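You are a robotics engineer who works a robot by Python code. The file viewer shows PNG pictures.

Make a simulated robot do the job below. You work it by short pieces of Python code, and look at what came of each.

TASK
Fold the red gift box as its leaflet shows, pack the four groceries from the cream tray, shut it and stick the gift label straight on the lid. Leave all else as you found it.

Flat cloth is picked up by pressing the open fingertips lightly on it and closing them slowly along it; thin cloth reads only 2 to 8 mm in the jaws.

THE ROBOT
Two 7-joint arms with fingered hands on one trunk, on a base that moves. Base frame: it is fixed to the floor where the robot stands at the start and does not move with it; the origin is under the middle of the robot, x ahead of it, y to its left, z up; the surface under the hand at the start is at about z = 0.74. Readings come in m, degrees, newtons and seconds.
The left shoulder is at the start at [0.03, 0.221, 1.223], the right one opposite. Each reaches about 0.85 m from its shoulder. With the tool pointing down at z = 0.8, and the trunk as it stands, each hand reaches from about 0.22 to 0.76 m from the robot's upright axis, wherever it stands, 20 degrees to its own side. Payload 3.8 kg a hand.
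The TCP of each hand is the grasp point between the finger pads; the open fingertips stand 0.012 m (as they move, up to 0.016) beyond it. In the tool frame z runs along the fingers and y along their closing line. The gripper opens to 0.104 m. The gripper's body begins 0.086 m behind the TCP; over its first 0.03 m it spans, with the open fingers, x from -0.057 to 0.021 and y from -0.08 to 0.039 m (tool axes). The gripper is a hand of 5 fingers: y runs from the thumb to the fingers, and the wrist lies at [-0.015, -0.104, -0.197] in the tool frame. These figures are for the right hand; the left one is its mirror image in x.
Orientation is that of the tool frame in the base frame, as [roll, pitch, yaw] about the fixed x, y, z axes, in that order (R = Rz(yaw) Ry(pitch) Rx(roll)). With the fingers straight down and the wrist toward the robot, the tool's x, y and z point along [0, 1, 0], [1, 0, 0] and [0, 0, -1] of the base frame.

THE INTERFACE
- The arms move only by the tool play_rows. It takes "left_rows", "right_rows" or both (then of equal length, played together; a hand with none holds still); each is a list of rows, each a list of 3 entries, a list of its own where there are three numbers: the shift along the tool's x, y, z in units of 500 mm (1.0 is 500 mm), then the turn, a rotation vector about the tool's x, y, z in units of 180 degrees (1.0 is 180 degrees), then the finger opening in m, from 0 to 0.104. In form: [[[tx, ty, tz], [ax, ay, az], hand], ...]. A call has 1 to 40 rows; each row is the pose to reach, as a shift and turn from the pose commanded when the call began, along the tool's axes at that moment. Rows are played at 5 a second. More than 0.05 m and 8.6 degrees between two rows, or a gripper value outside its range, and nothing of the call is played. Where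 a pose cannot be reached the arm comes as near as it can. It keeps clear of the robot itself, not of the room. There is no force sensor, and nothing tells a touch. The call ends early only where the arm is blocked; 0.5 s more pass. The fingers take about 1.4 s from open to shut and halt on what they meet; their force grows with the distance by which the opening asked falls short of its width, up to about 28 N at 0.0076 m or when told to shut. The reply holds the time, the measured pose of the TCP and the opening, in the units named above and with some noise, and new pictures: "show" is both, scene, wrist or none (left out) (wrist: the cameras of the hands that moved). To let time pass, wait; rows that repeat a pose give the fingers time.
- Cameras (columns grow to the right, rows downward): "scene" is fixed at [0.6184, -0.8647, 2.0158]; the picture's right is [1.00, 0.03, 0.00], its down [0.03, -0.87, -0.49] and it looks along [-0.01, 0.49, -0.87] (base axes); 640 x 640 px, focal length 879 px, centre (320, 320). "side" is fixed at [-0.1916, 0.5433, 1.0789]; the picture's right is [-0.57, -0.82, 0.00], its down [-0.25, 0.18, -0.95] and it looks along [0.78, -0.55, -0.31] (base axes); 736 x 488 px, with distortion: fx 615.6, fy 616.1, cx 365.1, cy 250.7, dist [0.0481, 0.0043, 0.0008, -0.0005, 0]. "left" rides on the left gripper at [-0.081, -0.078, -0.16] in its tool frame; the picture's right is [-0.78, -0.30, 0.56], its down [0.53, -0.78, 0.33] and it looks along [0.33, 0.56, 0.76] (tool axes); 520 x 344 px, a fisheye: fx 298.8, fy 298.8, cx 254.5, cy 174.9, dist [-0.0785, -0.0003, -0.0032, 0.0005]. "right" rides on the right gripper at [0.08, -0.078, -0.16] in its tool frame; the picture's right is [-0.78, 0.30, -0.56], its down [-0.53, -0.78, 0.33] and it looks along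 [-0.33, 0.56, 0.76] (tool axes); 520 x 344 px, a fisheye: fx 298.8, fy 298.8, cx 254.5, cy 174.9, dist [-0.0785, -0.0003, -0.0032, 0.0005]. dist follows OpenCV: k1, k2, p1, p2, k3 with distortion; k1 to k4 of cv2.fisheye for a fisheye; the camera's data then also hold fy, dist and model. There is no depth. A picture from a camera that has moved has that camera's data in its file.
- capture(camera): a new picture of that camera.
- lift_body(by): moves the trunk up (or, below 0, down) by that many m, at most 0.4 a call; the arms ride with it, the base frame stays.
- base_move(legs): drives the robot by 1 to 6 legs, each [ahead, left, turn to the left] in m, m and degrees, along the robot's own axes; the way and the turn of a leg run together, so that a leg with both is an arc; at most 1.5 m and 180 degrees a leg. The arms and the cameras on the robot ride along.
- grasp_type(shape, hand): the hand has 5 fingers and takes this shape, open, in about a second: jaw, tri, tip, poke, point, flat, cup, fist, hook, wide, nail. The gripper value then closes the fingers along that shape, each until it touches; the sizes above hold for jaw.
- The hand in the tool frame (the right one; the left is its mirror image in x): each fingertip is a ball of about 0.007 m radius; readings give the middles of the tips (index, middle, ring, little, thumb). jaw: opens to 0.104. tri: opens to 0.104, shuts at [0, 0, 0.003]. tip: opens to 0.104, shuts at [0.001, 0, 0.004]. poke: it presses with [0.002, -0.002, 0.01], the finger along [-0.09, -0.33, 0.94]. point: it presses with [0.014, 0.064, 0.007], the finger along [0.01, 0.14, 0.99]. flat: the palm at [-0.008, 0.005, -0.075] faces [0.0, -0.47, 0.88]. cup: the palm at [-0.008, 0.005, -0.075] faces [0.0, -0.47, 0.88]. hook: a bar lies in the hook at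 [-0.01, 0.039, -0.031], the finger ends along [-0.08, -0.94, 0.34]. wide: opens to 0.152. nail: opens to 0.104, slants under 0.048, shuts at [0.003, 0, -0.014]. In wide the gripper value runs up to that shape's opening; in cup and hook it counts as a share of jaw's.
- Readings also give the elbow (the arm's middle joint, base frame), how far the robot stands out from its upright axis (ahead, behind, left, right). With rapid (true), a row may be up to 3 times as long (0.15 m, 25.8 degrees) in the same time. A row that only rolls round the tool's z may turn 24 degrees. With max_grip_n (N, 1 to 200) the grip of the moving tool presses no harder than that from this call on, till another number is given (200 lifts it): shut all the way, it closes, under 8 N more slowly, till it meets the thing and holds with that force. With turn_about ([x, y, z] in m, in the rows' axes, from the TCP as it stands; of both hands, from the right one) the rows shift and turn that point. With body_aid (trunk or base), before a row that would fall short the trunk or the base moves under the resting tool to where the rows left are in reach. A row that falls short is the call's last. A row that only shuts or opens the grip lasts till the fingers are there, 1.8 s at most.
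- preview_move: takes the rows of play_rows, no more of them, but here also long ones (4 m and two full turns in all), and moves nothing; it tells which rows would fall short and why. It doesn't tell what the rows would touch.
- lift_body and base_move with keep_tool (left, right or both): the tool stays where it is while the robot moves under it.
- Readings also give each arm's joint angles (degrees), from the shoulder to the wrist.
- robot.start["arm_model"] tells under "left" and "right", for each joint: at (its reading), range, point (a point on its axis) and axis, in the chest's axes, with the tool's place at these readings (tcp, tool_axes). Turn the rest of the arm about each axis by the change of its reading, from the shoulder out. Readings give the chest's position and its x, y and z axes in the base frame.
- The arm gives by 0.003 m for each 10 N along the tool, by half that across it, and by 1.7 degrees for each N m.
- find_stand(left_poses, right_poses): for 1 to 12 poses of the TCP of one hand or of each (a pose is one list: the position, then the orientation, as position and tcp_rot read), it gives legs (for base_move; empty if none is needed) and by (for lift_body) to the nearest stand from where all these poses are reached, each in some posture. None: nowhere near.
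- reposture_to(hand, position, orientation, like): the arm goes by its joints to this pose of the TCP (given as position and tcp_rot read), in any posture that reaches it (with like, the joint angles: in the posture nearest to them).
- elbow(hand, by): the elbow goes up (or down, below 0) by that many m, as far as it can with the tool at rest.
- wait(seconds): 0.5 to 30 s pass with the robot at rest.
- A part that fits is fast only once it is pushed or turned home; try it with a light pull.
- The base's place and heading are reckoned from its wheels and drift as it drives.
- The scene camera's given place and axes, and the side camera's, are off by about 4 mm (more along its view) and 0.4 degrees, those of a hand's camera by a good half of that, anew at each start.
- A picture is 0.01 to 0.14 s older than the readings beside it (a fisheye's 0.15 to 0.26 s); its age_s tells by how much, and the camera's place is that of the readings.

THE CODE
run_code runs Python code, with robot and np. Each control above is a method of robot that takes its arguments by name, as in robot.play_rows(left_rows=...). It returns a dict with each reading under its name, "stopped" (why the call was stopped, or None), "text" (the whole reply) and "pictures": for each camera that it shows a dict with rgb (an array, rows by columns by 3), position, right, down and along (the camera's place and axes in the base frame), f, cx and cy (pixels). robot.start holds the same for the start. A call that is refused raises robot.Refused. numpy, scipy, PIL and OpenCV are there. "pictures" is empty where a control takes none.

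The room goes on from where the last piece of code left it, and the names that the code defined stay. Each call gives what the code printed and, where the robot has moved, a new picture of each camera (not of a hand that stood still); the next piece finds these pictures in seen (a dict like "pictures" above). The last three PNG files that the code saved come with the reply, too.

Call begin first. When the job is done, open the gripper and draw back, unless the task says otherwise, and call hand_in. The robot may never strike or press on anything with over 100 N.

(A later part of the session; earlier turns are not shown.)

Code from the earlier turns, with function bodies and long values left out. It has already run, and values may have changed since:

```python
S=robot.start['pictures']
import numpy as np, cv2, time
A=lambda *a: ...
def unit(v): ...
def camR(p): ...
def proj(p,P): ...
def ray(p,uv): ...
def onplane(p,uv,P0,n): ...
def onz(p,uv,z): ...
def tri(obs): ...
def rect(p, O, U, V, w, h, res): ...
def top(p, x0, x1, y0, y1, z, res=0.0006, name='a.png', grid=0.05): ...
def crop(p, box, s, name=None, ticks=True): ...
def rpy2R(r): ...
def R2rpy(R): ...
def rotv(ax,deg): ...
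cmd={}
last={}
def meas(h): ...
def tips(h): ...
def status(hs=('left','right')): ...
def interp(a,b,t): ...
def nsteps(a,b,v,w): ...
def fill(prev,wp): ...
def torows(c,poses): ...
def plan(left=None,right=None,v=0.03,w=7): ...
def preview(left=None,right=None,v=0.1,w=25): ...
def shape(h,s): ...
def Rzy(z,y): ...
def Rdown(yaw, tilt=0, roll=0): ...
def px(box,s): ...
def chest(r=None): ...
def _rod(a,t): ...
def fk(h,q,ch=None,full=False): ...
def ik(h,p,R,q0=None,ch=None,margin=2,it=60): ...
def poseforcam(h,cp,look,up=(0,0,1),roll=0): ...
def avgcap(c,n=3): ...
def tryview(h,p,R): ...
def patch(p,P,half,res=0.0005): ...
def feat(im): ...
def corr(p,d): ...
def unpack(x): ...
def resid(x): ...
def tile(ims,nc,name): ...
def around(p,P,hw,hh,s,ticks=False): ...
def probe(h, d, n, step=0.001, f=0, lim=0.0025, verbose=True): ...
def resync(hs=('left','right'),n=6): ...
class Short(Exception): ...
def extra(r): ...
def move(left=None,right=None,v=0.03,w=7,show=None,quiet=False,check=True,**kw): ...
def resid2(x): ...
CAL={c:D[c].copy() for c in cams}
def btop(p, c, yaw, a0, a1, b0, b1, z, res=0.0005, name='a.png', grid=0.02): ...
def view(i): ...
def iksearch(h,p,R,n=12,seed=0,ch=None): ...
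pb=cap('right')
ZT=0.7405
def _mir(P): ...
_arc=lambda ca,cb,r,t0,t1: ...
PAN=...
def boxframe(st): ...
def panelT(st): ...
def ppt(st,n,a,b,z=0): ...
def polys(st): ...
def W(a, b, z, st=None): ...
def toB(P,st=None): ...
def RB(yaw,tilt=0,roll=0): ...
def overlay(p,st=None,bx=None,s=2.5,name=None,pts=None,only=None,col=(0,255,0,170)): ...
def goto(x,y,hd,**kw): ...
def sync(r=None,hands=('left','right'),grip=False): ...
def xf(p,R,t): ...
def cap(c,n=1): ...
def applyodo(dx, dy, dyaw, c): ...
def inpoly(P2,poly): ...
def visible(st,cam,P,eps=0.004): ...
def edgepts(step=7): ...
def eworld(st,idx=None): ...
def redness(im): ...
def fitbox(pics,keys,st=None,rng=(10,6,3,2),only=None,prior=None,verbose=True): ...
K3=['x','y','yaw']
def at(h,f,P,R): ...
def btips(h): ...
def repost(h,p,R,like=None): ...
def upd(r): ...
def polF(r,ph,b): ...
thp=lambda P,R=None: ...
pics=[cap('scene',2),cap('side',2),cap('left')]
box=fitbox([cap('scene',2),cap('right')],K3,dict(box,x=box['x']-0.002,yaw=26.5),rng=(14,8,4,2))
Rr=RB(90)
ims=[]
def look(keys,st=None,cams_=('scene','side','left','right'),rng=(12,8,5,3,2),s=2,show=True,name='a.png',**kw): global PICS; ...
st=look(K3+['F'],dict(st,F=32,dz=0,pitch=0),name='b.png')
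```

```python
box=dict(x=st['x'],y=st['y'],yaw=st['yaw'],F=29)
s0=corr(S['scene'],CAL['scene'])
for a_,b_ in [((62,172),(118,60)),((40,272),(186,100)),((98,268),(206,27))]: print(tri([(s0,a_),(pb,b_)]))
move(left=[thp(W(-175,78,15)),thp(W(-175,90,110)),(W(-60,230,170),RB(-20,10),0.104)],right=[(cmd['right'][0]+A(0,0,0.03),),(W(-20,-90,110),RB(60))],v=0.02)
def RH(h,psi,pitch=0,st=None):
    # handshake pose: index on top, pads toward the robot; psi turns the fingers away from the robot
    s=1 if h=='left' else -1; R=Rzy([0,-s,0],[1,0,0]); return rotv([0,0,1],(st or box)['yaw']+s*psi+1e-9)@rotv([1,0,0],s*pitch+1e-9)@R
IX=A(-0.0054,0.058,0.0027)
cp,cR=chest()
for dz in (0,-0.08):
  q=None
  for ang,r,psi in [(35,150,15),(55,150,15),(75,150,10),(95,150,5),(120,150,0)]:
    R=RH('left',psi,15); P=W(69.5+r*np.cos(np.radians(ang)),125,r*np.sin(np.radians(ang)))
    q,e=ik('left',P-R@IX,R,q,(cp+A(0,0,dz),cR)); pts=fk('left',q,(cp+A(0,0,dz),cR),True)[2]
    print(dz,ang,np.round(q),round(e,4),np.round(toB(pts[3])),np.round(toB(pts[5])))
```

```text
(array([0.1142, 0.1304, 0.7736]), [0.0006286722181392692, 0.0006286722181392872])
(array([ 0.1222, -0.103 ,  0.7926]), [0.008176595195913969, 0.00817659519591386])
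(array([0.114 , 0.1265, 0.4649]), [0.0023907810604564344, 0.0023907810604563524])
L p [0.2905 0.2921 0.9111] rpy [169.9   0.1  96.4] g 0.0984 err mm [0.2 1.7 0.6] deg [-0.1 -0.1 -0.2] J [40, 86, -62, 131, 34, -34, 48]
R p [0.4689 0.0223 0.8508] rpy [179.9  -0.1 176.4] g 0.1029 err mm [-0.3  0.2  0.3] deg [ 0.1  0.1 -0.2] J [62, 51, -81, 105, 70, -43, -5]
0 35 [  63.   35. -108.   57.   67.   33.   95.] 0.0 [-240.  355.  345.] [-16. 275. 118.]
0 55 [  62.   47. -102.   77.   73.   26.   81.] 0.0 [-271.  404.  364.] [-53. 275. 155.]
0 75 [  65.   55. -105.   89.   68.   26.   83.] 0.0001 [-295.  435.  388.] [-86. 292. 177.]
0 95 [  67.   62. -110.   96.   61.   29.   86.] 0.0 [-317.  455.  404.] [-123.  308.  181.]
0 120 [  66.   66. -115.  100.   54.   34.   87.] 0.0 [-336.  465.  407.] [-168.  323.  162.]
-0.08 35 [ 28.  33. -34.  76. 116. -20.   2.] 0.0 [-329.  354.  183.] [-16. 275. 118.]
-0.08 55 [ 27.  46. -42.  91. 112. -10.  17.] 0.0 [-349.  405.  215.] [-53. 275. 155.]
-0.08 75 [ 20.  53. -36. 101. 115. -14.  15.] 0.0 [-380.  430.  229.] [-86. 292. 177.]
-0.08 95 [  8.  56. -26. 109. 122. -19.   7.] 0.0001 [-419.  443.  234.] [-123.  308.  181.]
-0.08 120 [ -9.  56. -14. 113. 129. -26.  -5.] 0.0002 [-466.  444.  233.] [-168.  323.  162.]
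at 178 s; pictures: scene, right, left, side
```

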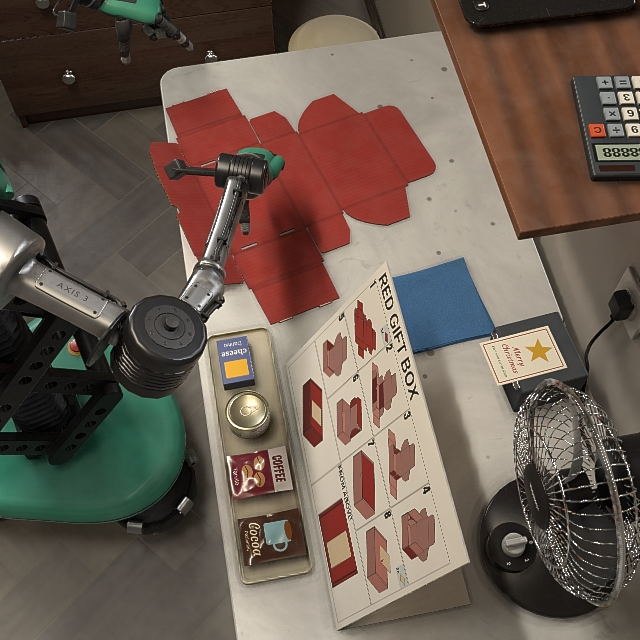

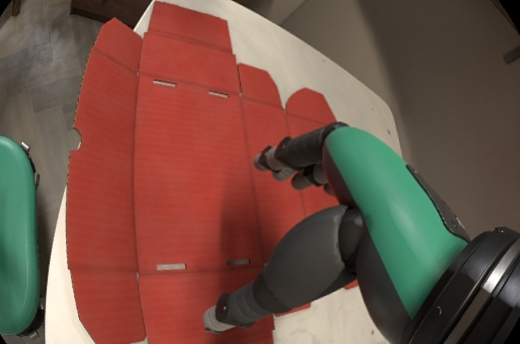

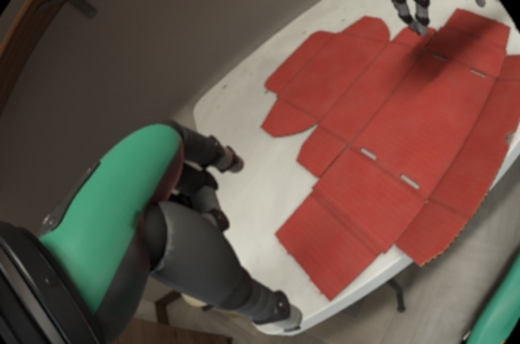

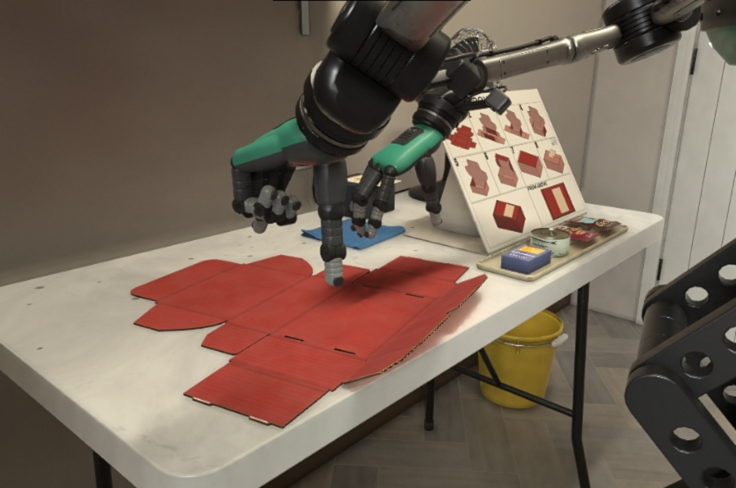

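```python
lib6 = r'''
def _two(a,b,l1,l2,sg):
    d=b-a; L=min(np.linalg.norm(d),l1+l2-1e-4); u=unit(d); n=unit(np.cross(u,[1,0,0]))*sg
    x=(l1*l1-l2*l2+L*L)/(2*L); return a+u*x+n*np.sqrt(max(0,l1*l1-x*x))
MCP=A([[0.010,0.030,-0.078],[-0.010,0.032,-0.080],[-0.029,0.029,-0.082],[-0.046,0.023,-0.085]])
def handmodel(h,ft=None):
    ft=A(last[h+'_fingertips'] if ft is None else ft).copy(); m=A(-1,1,1) if h=='left' else A(1,1,1); ft*=m; C=[]
    for i,n in enumerate(['index','middle','ring','little']):
        if ft[i,2]<-0.038 and ft[i,1]<0.01:
            pip=MCP[i]+A(0,0.002,0.046 if i<3 else 0.04); dip=A(ft[i,0],ft[i,1]+0.009,ft[i,2]+0.018)
        else:
            l1,l2=[(0.047,0.038),(0.048,0.044),(0.047,0.043),(0.040,0.037)][i]
            pip=_two(MCP[i],ft[i],l1,l2,1); dip=_two(pip,ft[i],l2*0.61,l2*0.42,1)
        C+=[(n+'1',MCP[i],pip,0.009),(n+'2',pip,dip,0.008),(n+'tip',dip,ft[i],0.007)]
    cmc=A(0.006,-0.028,-0.092); t=ft[4]
    if t[2]<-0.006 and abs(t[0])<0.008 and t[1]>-0.045: ip=t+A(0,-0.022,-0.005); mc=_two(cmc,ip,0.044,0.035,-1)
    else: mc=_two(cmc,t,0.044,0.055,-1); ip=_two(mc,t,0.035,0.022,-1)
    C+=[('th1',cmc,mc,0.013),('th2',mc,ip,0.009),('thtip',ip,t,0.008)]
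    for x in (0.008,-0.016,-0.042): C.append(('palm',A(x,0.024,-0.085),A(x*0.6-0.006,-0.045,-0.119),0.014))
    C+=[('flange',A(-0.015,-0.068,-0.15),A(-0.015,-0.104,-0.197),0.039),('cam',A(0.085,-0.086,-0.17),A(0.085,-0.086,-0.17),0.02),('cam',A(0.02,-0.075,-0.16),A(0.08,-0.086,-0.17),0.007)]
    N=[];P=[];Rr=[]
    for n,a,b,r in C:
        k=max(2,int(np.linalg.norm(b-a)/0.005))
        for s in np.linspace(0,1,k): N.append(n); P.append((a+(b-a)*s)*m); Rr.append(r)
    return np.array(N),np.array(P),np.array(Rr)
def pdist(Pl,poly):
    a=poly; b=np.roll(poly,-1,0); ab=b-a; q=Pl[:,None,:2]-a[None]; t=np.clip((q*ab).sum(2)/(ab*ab).sum(1),0,1)
    d=np.linalg.norm(q-t[...,None]*ab,axis=2).min(1); d[inpoly(Pl[:,:2],poly)]=0
    return np.hypot(d,Pl[:,2])
TABLE=A([[0.249,0.42],[0.4953,-0.6523],[0.53,-0.8],[1.15,-0.66],[0.86,0.562]])
LEAFQ=(A(0.5436,-0.229,0.7405),A(0.688,-0.19,0.9965),unit([0.087,-0.411,0]))
def envdist(P):
    o,tl,u=LEAFQ; v=tl-o; v=v-u*np.dot(u,v); L=np.linalg.norm(v); v/=L; n=np.cross(u,v)
    return {'table':pdist(P-A(0,0,ZT),TABLE),'leaflet':pdist(np.c_[(P-o)@u,(P-o)@v,(P-o)@n],A([[0,0],[0.43,0],[0.43,L],[0,L]]))}
def clear(h,p,R,st=None,ft=None,thr=8,other=None):
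    N,P,Rr=handmodel(h,ft); P=P@R.T+p; Dd=envdist(P); T=panelT(st or box); out=[]
    for n,(Rp,t) in T.items(): Dd[n]=pdist((P-t)@Rp,A(PAN[n][2])/1000)-0.0015
    if other is not None:
        o='left' if h=='right' else 'right'; N2,P2,R2=handmodel(o,other[2] if len(other)>2 else None); P2=P2@other[1].T+other[0]
        Dd['otherhand']=(np.linalg.norm(P[:,None]-P2[None],axis=2)-R2[None]).min(1)
    for n,d in Dd.items():
        d=(d-Rr)*1000
        if d.min()<thr:
            parts=sorted({(round(float(d[N==k].min())),k) for k in set(N[d<thr])})[:3]
            out.append(n+':'+','.join('%s%+d'%(k,v) for v,k in parts))
    return ' | '.join(out)
def handpts(h):
    N,P,Rr=handmodel(h); p,R=meas(h); return P@R.T+p
'''
open('lib6.py','w').write(lib6); exec(lib6)
shape('left','jaw'); shape('right','poke')
Rl=RH('left',15,15)
move(left=[(W(100,290,170),Rl)])
Rr=RB(45)
move(right=[at('right',0,W(-122,-10,70),Rr)])
overlay(cap('side'),bx=(100,60,600,440),s=2.5,name='a.png',pts=np.r_[handpts('left'),handpts('right')][::2])
```

```text
L p [0.4069 0.4176 0.9106] rpy [-179.2   75.   131.8] g 0.1024 err mm [0.3 2.  0.1] deg [-0.1  0.2 -0.5] J [24, 50, -29, 69, 145, -37, -18]
R p [0.3422 0.0469 0.8134] rpy [179.9  -0.2 161.6] g 0.0001 err mm [-1.1 -0.2 -0.2] deg [0.2 0.2 0. ] J [47, 43, -83, 120, 25, -55, 41]
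at 185 s; pictures: scene, right, left, side, a.png
```

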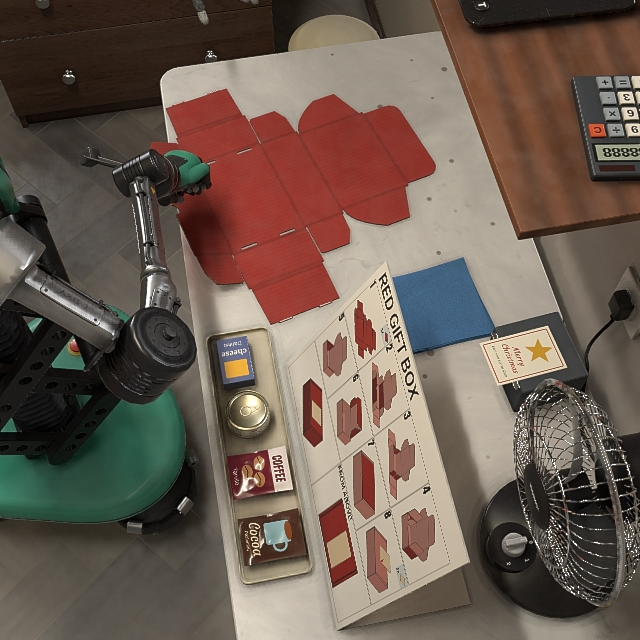

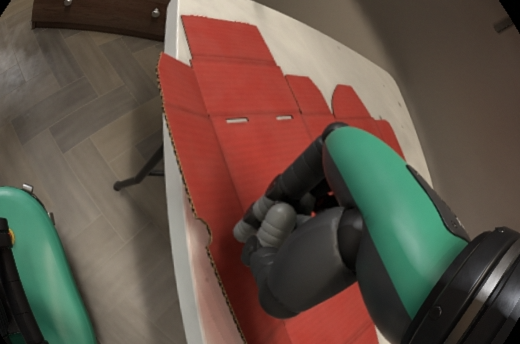

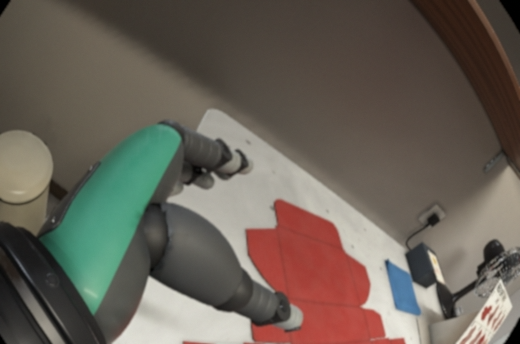

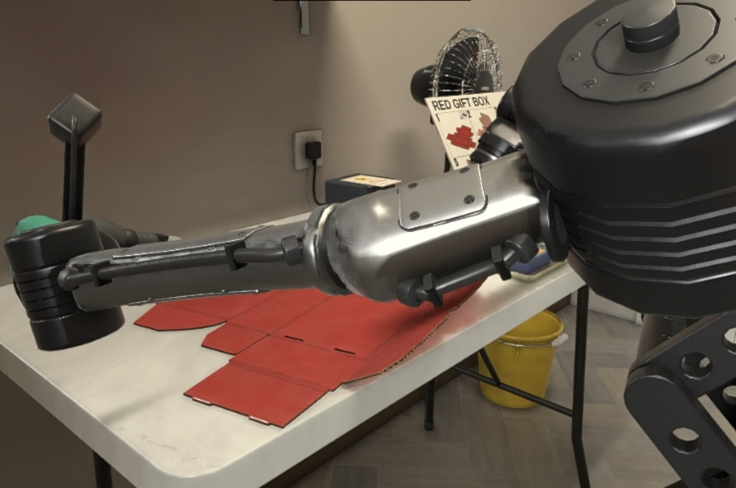

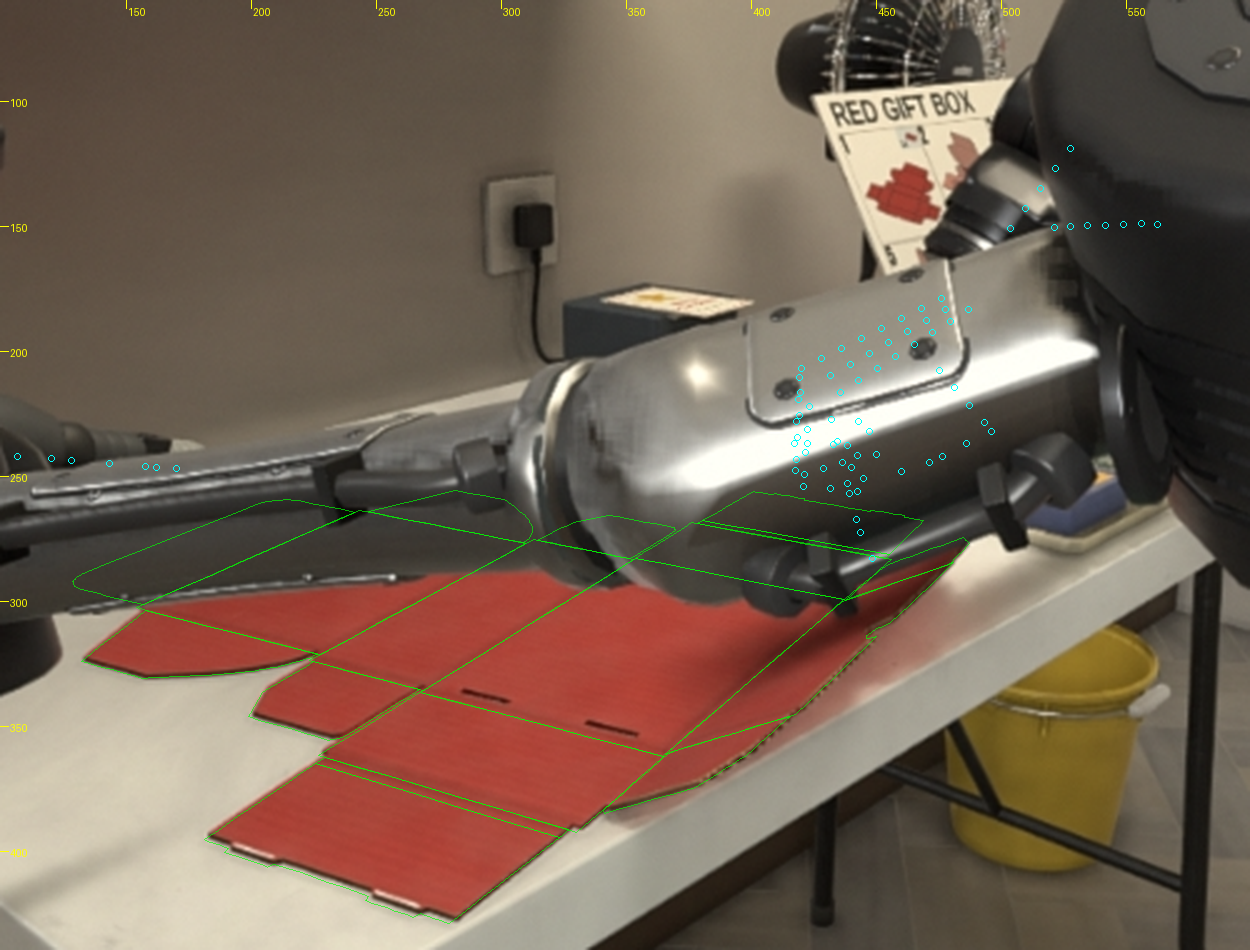

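```python
r=upd(robot.elbow(hand='left',by=0.12)); print(extra(r)); status(['left'])
def onF(th,r,b,side):
    # ball centre touching the front wall at angle th; side +1 inside, -1 outside
    t=np.radians(th); return W(-69.5-r*np.cos(t)+side*8.6*np.sin(t),b,1.6+r*np.sin(t)+side*8.6*np.cos(t))
move(right=[at('right',0,onF(36,56,-22,1),Rr)],v=0.01)
move(right=[at('right',0,onF(t,56,-22,1),Rr) for t in (28,20,12,6,1)],v=0.004); print(btips('right')[0])
pit=-20
g=dict(box,F=21,pitch=pit,dz=0.0695*np.sin(np.radians(20)),B=-2,lid=-1)
st=look(K3+['dz','pitch','roll','F','B','lid'],g,cams_=('scene','side','left','right'))
```

```text
[]
L p [0.4056 0.4163 0.9113] rpy [-179.5   74.9  132. ] g 0.1024 err mm [-1.1  0.7  0.8] deg [-0.   0.2 -0. ] J [30, 56, -43, 69, 162, -34, -27]
R p [0.3573 0.0418 0.7845] rpy [179.9  -0.2 161.6] g 0.0001 err mm [-2.4 -0.1 -0.6] deg [0.2 0.2 0. ] J [46, 43, -83, 115, 24, -50, 39]
R p [0.3448 0.0344 0.7564] rpy [179.9  -0.2 161.6] g 0.0001 err mm [-0.9 -0.5  1.6] deg [0.2 0.2 0. ] J [42, 43, -84, 113, 19, -48, 41]
[-127.7  -22.1   13.6]
fit {'x': 0.4441, 'y': 0.1068, 'yaw': 26.7, 'dz': 0.0148, 'pitch': -11.2, 'roll': -0.2, 'F': 13.6, 'B': 20.6, 'lid': -8.0} n [284, 229, 57, 119] med 0.30
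at 190 s; pictures: scene, right, side, a.png
```

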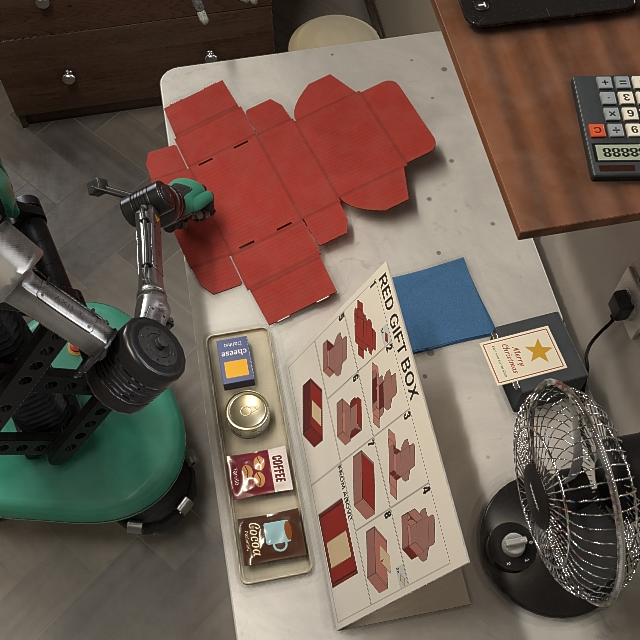

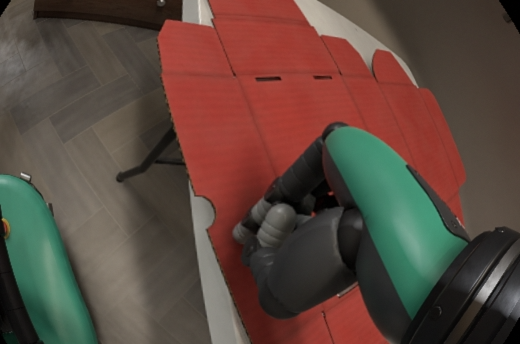

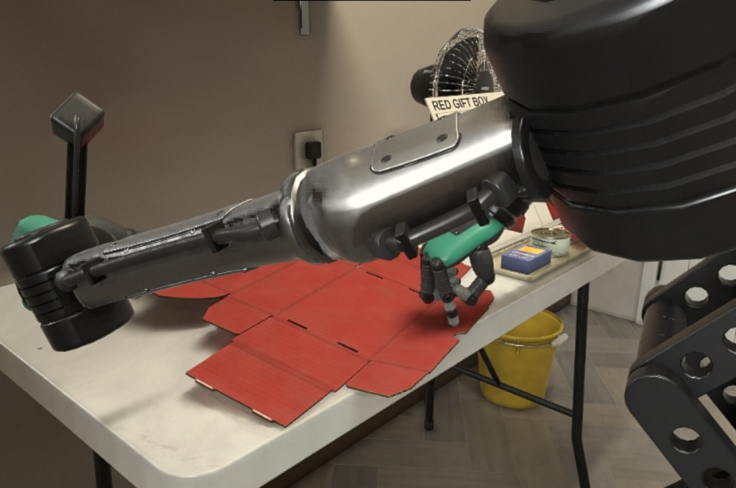

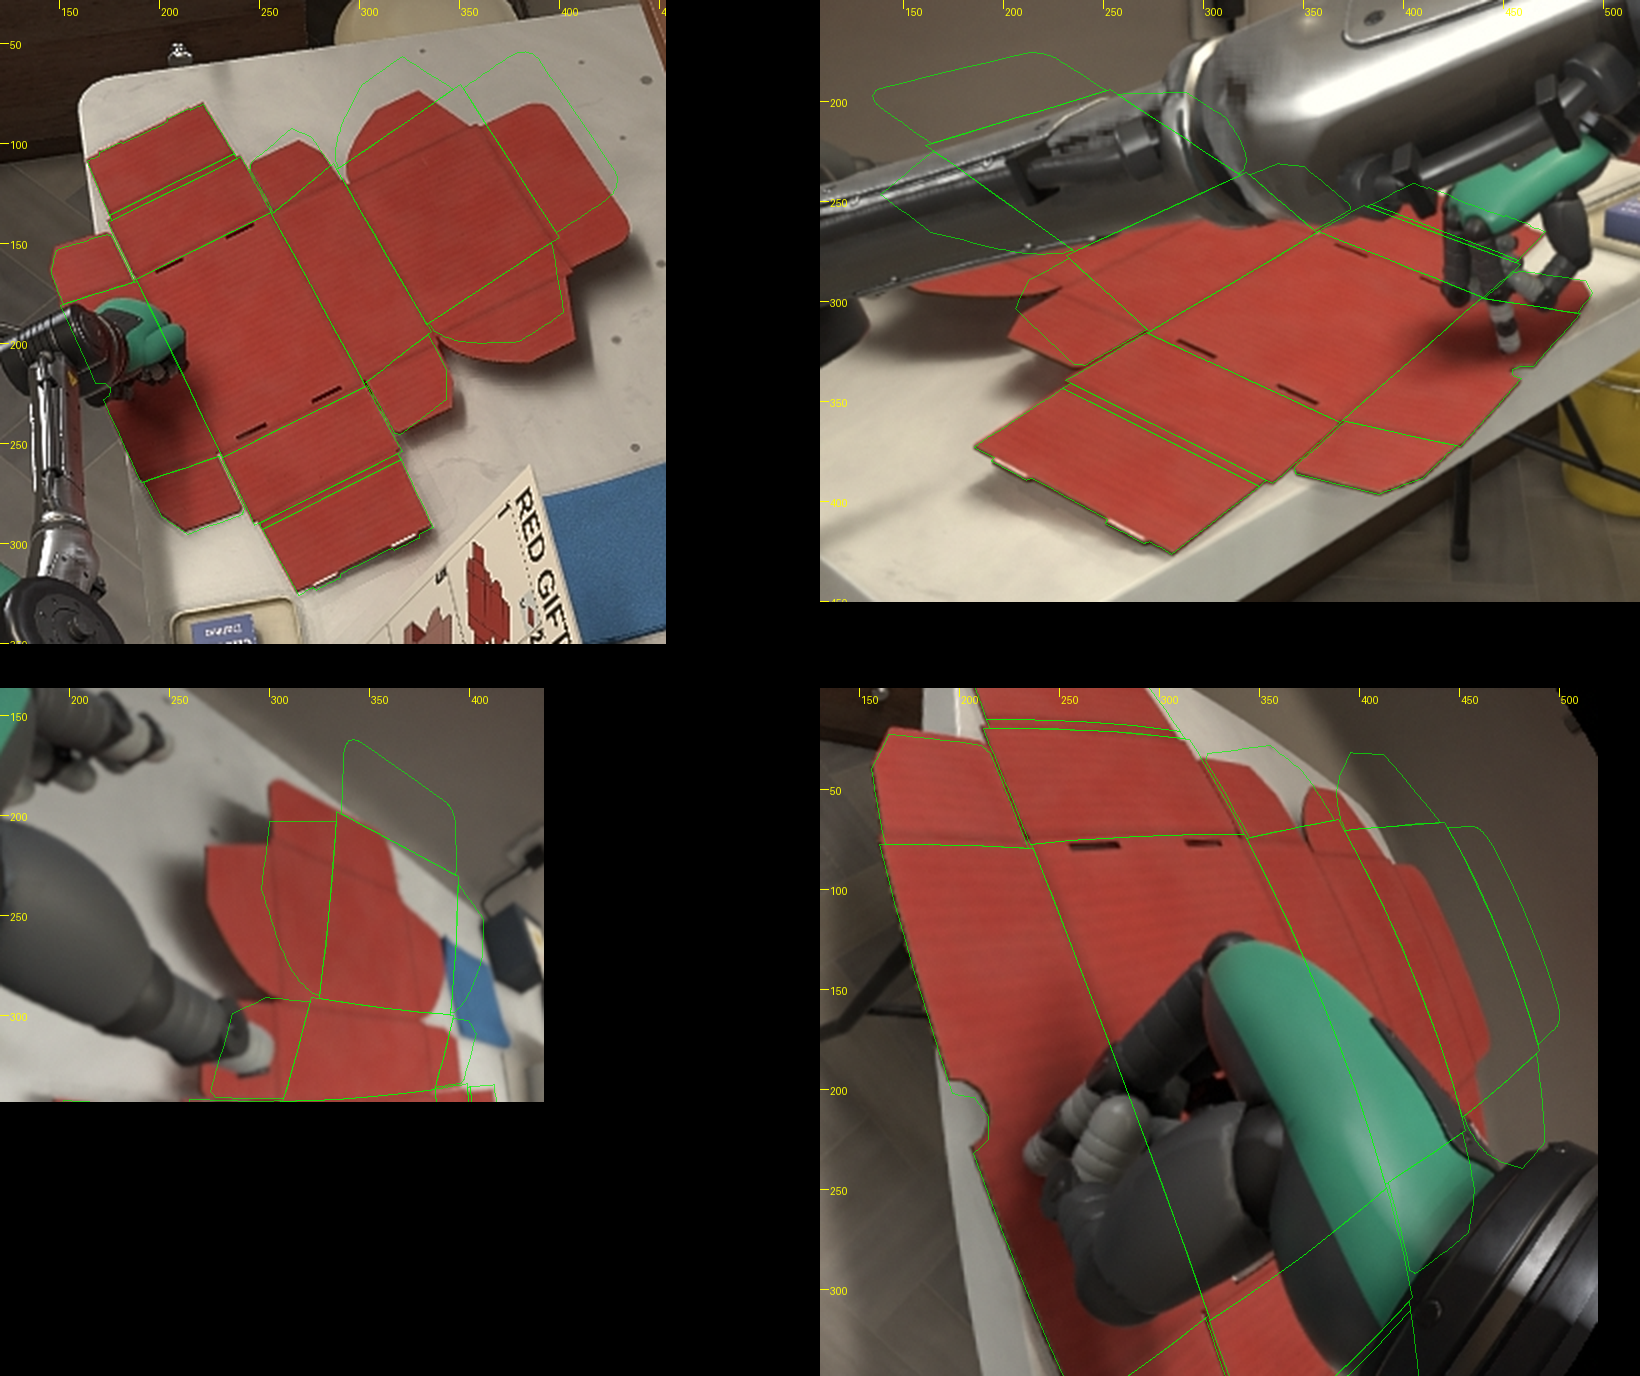

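```python
g=dict(st,B=-4,lid=-2)
st=fitbox(PICS,K3+['dz','pitch','roll','F','B','lid','SL','SR','T'],g,rng=(12,8,5,3,2))
tile([overlay(p,st,s=2) for p in PICS],2,'a.png')
for n,a_,b_ in [('WL',204,163),('WL',248,163),('WL',174,142),('T',340,90),('BL',126,170),('IL',62,263),('IL',0,263)]: print(n,toB(ppt(st,n,a_,b_)))
```

```text
fit {'x': 0.4434, 'y': 0.1082, 'yaw': 26.8, 'dz': 0.0135, 'pitch': -10.6, 'roll': -0.1, 'F': 13.8, 'B': -0.8, 'lid': -2.3, 'SL': 0.5, 'SR': 0.2, 'T': 0.5} n [386, 218, 153, 216] med 0.35
WL [196.1254 162.2403  48.326 ]
WL [239.7465 162.3874  54.0859]
WL [166.4518 141.1402  44.4192]
T [331.1204  89.6955  66.7183]
BL [118.8837 168.9792  37.3921]
IL [ 55.2734 261.7573  27.696 ]
IL [ -5.6618 261.5486  16.2564]
at 190 s; pictures: a.png
```

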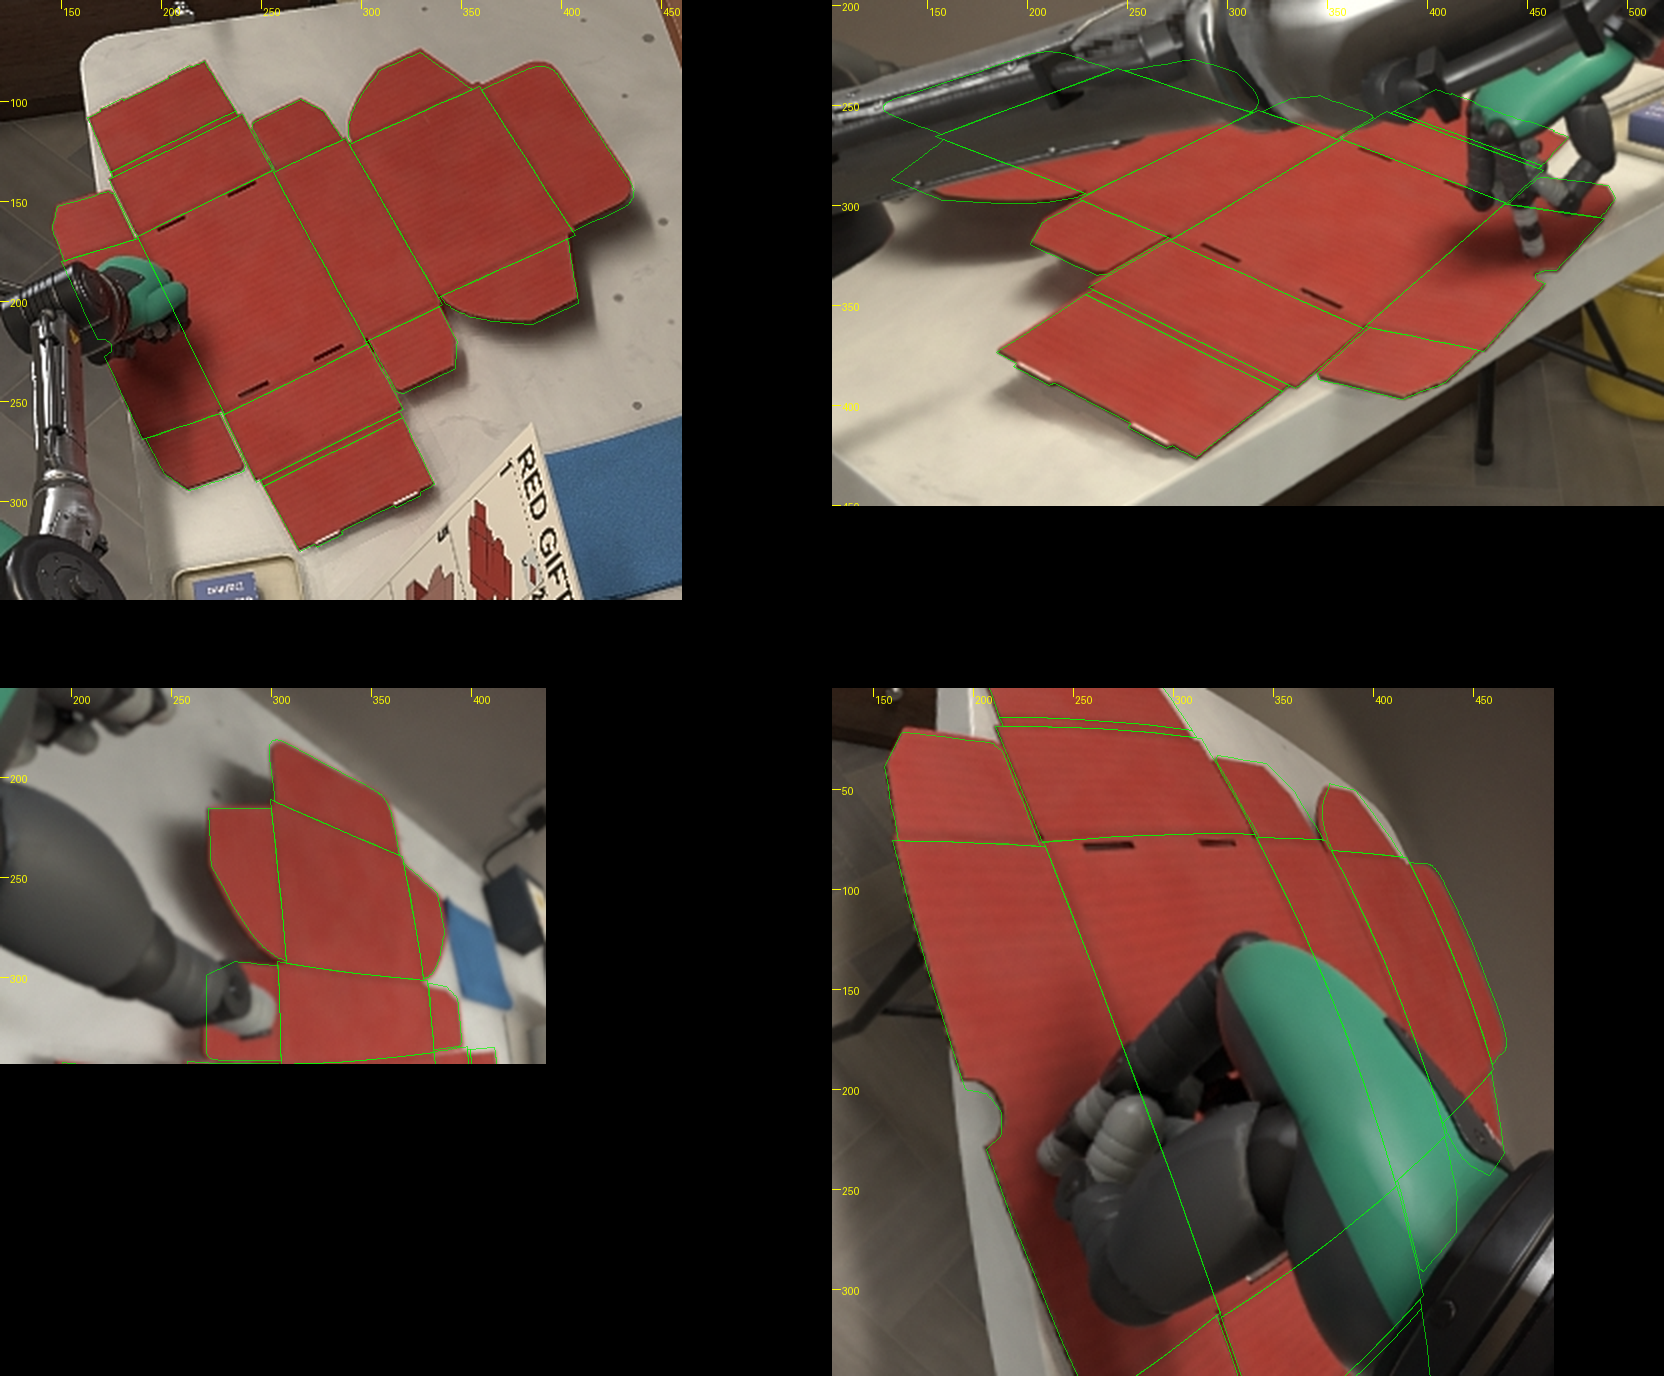

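```python
def RU(h,psi,pitch,rho,st=None):
    s=1 if h=='left' else -1; R=rotv([0,1,0],rho+1e-9)@Rzy([0,-s,0],[1,0,0])
    return rotv([0,0,1],(st or box)['yaw']+s*psi+1e-9)@rotv([1,0,0],s*pitch+1e-9)@R
IX=A(last['left_fingertips'])[0]
stS=dict(st)
seq=[(W(205,215,45),20,8,72,stS),(W(222,128,38),20,8,72,stS)]
for Bang,psi,rho in [(25,20,62),(45,15,42),(65,10,22),(85,10,5),(100,5,0),(112,5,-5)]:
    s2=dict(box,B=Bang,lid=8); seq.append((ppt(s2,'WL',225,128,-9),psi,8,rho,s2))
for dz in (0,-0.07):
  P,psi,pt,rho,s2=seq[1]; R=RU('left',psi,pt,rho); ch=(cp+A(0,0,dz),cR)
  sols=iksearch('left',P-R@IX,R,14,ch=ch); print(dz,[np.round(q).tolist() for q in sols])
for P,psi,pt,rho,s2 in seq:
    R=RU('left',psi,pt,rho); print(np.round(toB(P)),clear('left',P-R@IX,R,s2,thr=12))
```

```text
0 [[71.0, 18.0, -106.0, 26.0, 159.0, -41.0, 68.0], [55.0, 11.0, -26.0, 26.0, -103.0, 54.0, -103.0], [71.0, 18.0, -108.0, 26.0, 162.0, -41.0, 67.0], [55.0, -3.0, 34.0, 26.0, 21.0, -64.0, 68.0], [68.0, 19.0, -96.0, 26.0, -33.0, 42.0, -110.0], [56.0, -4.0, 40.0, 26.0, 16.0, -64.0, 66.0], [61.0, 17.0, -63.0, 26.0, -68.0, 47.0, -104.0], [61.0, -8.0, 64.0, 26.0, -6.0, -65.0, 60.0], [54.0, 10.0, -20.0, 26.0, -110.0, 56.0, -103.0], [78.0, -4.0, 142.0, 26.0, -75.0, -55.0, 47.0], [53.0, 8.0, -11.0, 26.0, 62.0, -58.0, 76.0], [61.0, 18.0, -64.0, 26.0, -66.0, 46.0, -104.0]]
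-0.07 [[83.0, 29.0, -113.0, 49.0, 156.0, -34.0, 79.0], [51.0, 20.0, -31.0, 49.0, -105.0, 59.0, -85.0], [73.0, 31.0, -91.0, 49.0, 129.0, -39.0, 89.0], [84.0, 29.0, -116.0, 49.0, 160.0, -34.0, 77.0], [51.0, -8.0, 30.0, 49.0, 19.0, -78.0, 77.0], [80.0, 30.0, -105.0, 49.0, -34.0, 36.0, -97.0], [54.0, -12.0, 40.0, 49.0, 10.0, -79.0, 73.0], [77.0, 31.0, -99.0, 49.0, -42.0, 37.0, -94.0], [62.0, -18.0, 63.0, 49.0, -9.0, -79.0, 64.0], [49.0, 16.0, -21.0, 49.0, -114.0, 63.0, -87.0], [94.0, -10.0, 144.0, 49.0, -75.0, -59.0, 41.0], [48.0, 13.0, -14.0, 49.0, 60.0, -66.0, 92.0], [63.0, 29.0, -67.0, 49.0, -73.0, 46.0, -85.0]]
[205. 215.  45.] 
[222. 128.  38.] WL:index1-8,index2-8,indextip+0
[210. 128.  70.] WL:index2-7,littletip-7,middle2-7
[178. 128. 114.] WL:index2-8,indextip-6,middle2-6
[133. 128. 144.] WL:index2-9,indextip-5,index1-3
[ 81. 128. 157.] WL:index2-8,index1-5,indextip-4
[ 40. 128. 155.] WL:index1-9,index2-8,ring2-5
[  9. 128. 145.] WL:index1-8,ringtip-8,index2-7
at 190 s; pictures: none, as the robot has not moved
```

```python
def lift(by,keep=None):
    kw={'keep_tool':keep} if keep else {}
    r=upd(robot.lift_body(by=by,**kw)); print(r['stopped'],extra(r),last['trunk travel left (down, up)'])
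    for h in cmd:
        if keep not in (h,'both'): sync(hands=[h])
    status()
lift(-0.07,'both')
move(right=[(cmd['right'][0]+A(0,0,-0.003),)],v=0.003)
for pt in (-5,-12,-18):
    R=RU('left',20,pt,72); print(pt,clear('left',W(222,138,36)-R@IX,R,stS,thr=15))
R=RU('left',20,-10,72)
move(left=[(W(190,250,110)-R@IX,R)])
st=look(K3+['dz','pitch','roll','F','B','lid'],stS)
```

```text
None [] [-0.228, 0.228]
L p [0.4052 0.4163 0.9116] rpy [-179.4   74.8  132.4] g 0.1024 err mm [-1.5  0.7  1.1] deg [0.  0.2 0.3] J [32, 68, -41, 85, 164, -27, -19]
R p [0.3447 0.0363 0.7573] rpy [179.8  -0.1 161.6] g 0.0001 err mm [-1.1  1.4  2.5] deg [0.2 0.  0. ] J [49, 47, -81, 127, 24, -58, 42]
R p [0.3458 0.0349 0.7537] rpy [179.9  -0.2 161.6] g 0.0001 err mm [ 0.1 -0.   1.9] deg [0.2 0.2 0. ] J [48, 47, -81, 126, 23, -57, 42]
-5 table:little2+5,littletip+6,ring2+7 | WL:index2+2,index1+4,indextip+5
-12 table:little2+0,littletip+1,little1+3 | WL:index2+5,index1+7,indextip+7
-18 table:little2-3,little1-2,littletip-2 | WL:indextip+7,index2+8,index1+10
L p [0.4798 0.4126 0.8978] rpy [ -79.3   17.9 -130.2] g 0.1024 err mm [-0.6 -0.5 -0.4] deg [ 0.  -0.3 -0. ] J [60, 52, -61, 60, 140, -53, 73]
fit {'x': 0.4439, 'y': 0.1084, 'yaw': 26.8, 'dz': 0.0077, 'pitch': -5.5, 'roll': -0.1, 'F': 5.5, 'B': -0.7, 'lid': -1.8} n [392, 307, 186, 210] med 0.27
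at 195 s; pictures: scene, left, side, a.png
```

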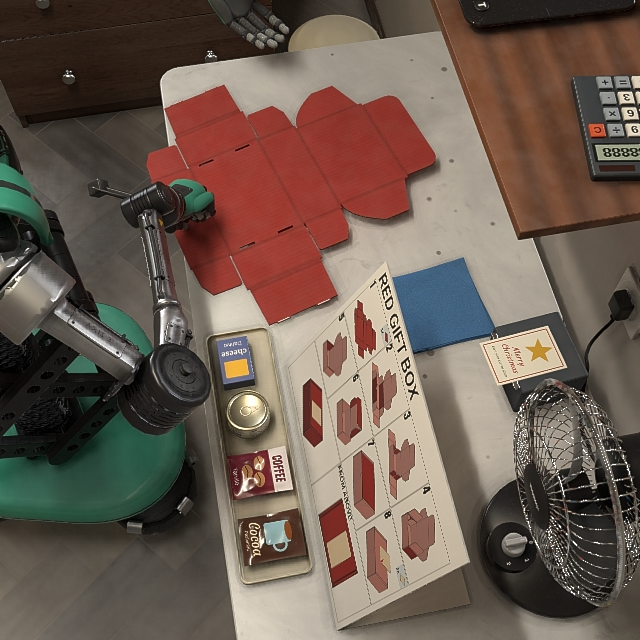

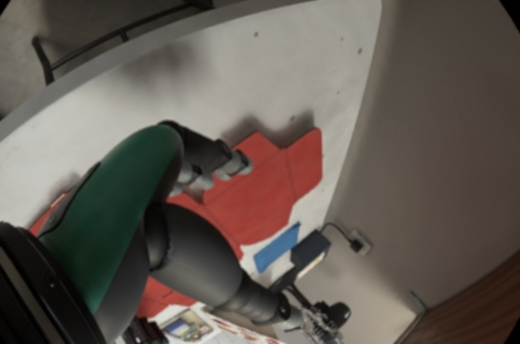

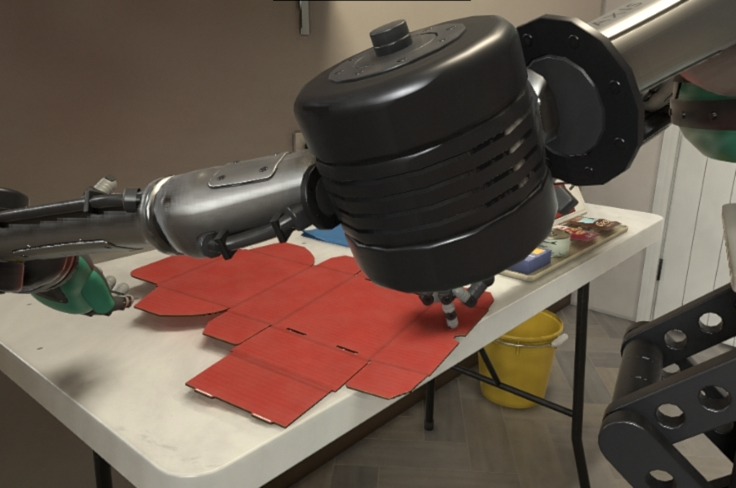

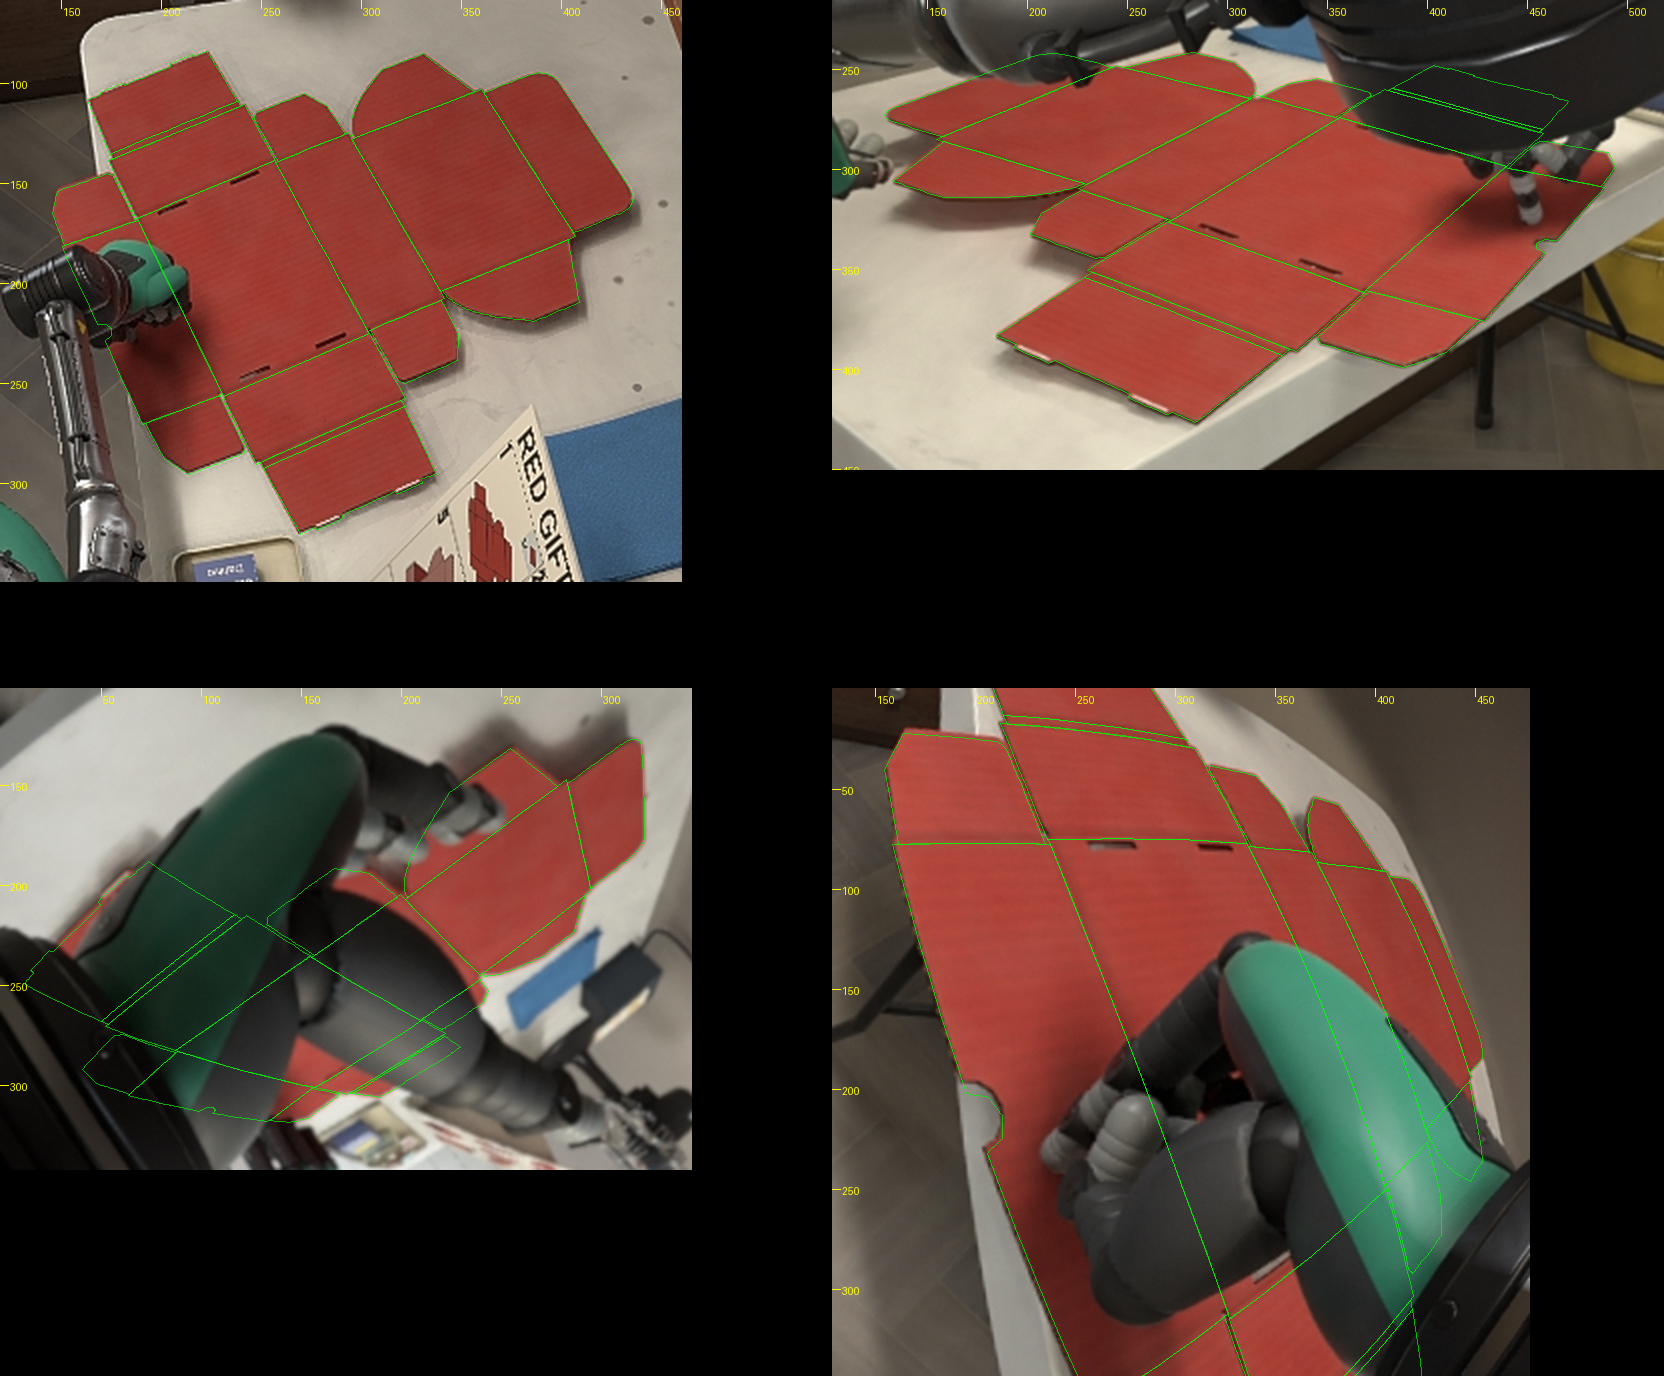

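```python
box=dict(x=st['x'],y=st['y'],yaw=st['yaw'],F=10)
R=RU('left',12,14,90)
print(clear('left',W(238,185,11)-R@IX,R,st,thr=8)); print(clear('left',W(240,152,11)-R@IX,R,st,thr=8))
move(left=[(W(232,195,50)-R@IX,R),(W(236,185,12)-R@IX,R)],v=0.015); print(btips('left'))
st=look(['dz','pitch','F','B','lid'],st,cams_=('scene','side','left')); print(toB(ppt(st,'WL',226,163)))
```

```text
table:middle2-3,middletip-2,ringtip-1
table:middle2-3,middletip-2,ringtip-1 | WL:index2+1,indextip+2,littletip+7
Traceback (most recent call last):
  File "code38", line 5, in <module>
    move(left=[(W(232,195,50)-R@IX,R),(W(236,185,12)-R@IX,R)],v=0.015); print(btips('left'))
    ~~~~^^^^^^^^^^^^^^^^^^^^^^^^^^^^^^^^^^^^^^^^^^^^^^^^^^^^^^^^^^^^^^
  File "code15", line 16, in move
    raise Short('rows %d-%d of %d: '%(i,j,n)+pv['text'])
Short: rows 0-11 of 11: left hand would fall short: row 7, 8, 9, 10, 11 (row 7: the arm is stretched; short by 0.005 m and 1.0 degrees; the last pose is in reach with the trunk moved by -0.15 m; with body_aid the robot looks for a place from which the rows are in reach)
left fingertips at the last pose, as now bent (base frame): [[0.558, 0.392, 0.752], [0.545, 0.382, 0.748], [0.53, 0.374, 0.748], [0.507, 0.378, 0.755], [0.571, 0.369, 0.863]]
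at 195 s; pictures: scene, side
```

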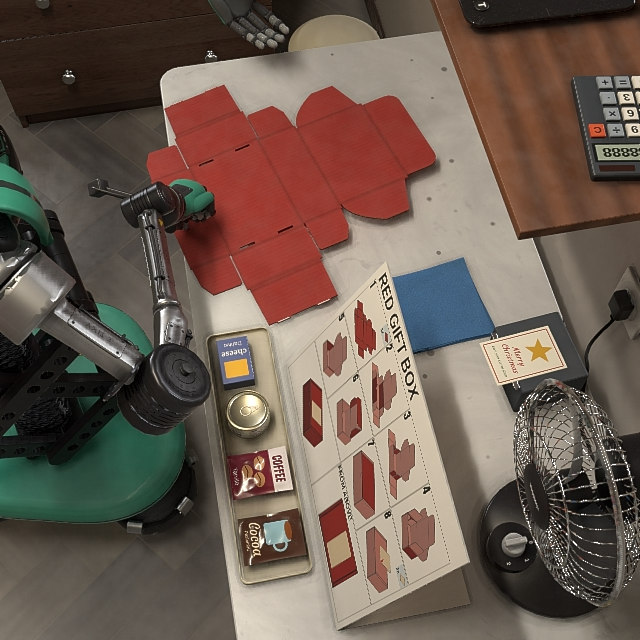

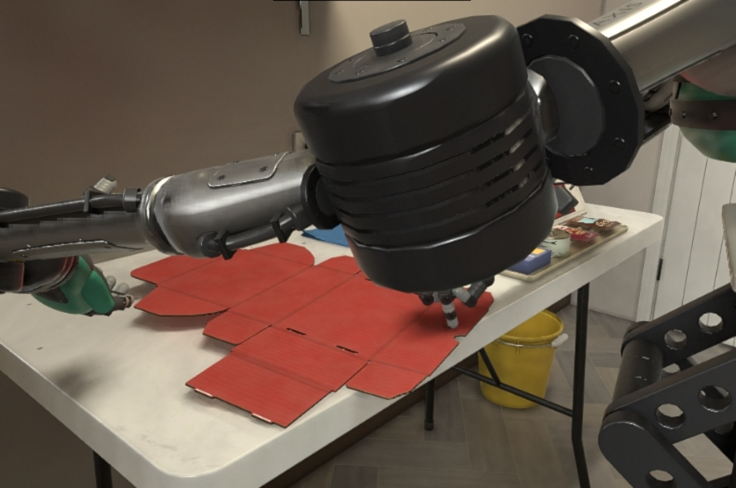

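```python
print(last['left_fingertips'])
R=RU('left',35,14,94); dirn=A(0.574,-0.82)
def P_(s,z): return W(204+dirn[0]*s,163+dirn[1]*s,z)
for s in (-22,10): print(clear('left',P_(s,13)-R@IX,R,st,thr=8))
move(left=[(P_(-30,50)-R@IX,R),(P_(-22,13)-R@IX,R)],v=0.015); print(btips('left'))
st=look(['dz','pitch','F','B','lid'],st,cams_=('scene','side','left')); print(toB(ppt(st,'WL',204,163)),toB(ppt(st,'WL',174,142)))
```

```text
[[-0.0057, 0.0536, 0.0046], [0.0111, 0.0595, 0.0037], [0.0277, 0.06, 0.0005], [0.0433, 0.0573, -0.0189], [0.0008, -0.0583, 0.0022]]
table:middle2+0,middletip+1,ringtip+3 | BL:littletip+3,little2+5
table:middle2+0,middletip+1,ringtip+3 | BL:little2+4,littletip+5,little1+7 | WL:index2-2,indextip-1,ringtip+5
L p [0.5385 0.3505 0.8072] rpy [-104.    -3.8 -117.4] g 0.1024 err mm [-1.3 -0.1  0.3] deg [ 0.1 -0.1 -0.2] J [76, 41, -86, 62, 114, -45, 129]
[[190.3 181.6  13.3]
 [175.  173.5   8.9]
 [159.7 166.4  10.3]
 [136.9 172.3  18.7]
 [205.3 162.  122.7]]
fit {'dz': 0.0039, 'pitch': -1.9, 'F': 2.4, 'B': -0.4, 'lid': -1.5} n [395, 319, 180] med 0.21
[203.94   162.9975   9.6646] [173.9393 141.9984   9.6607]
at 197 s; pictures: scene, left, side, a.png
```

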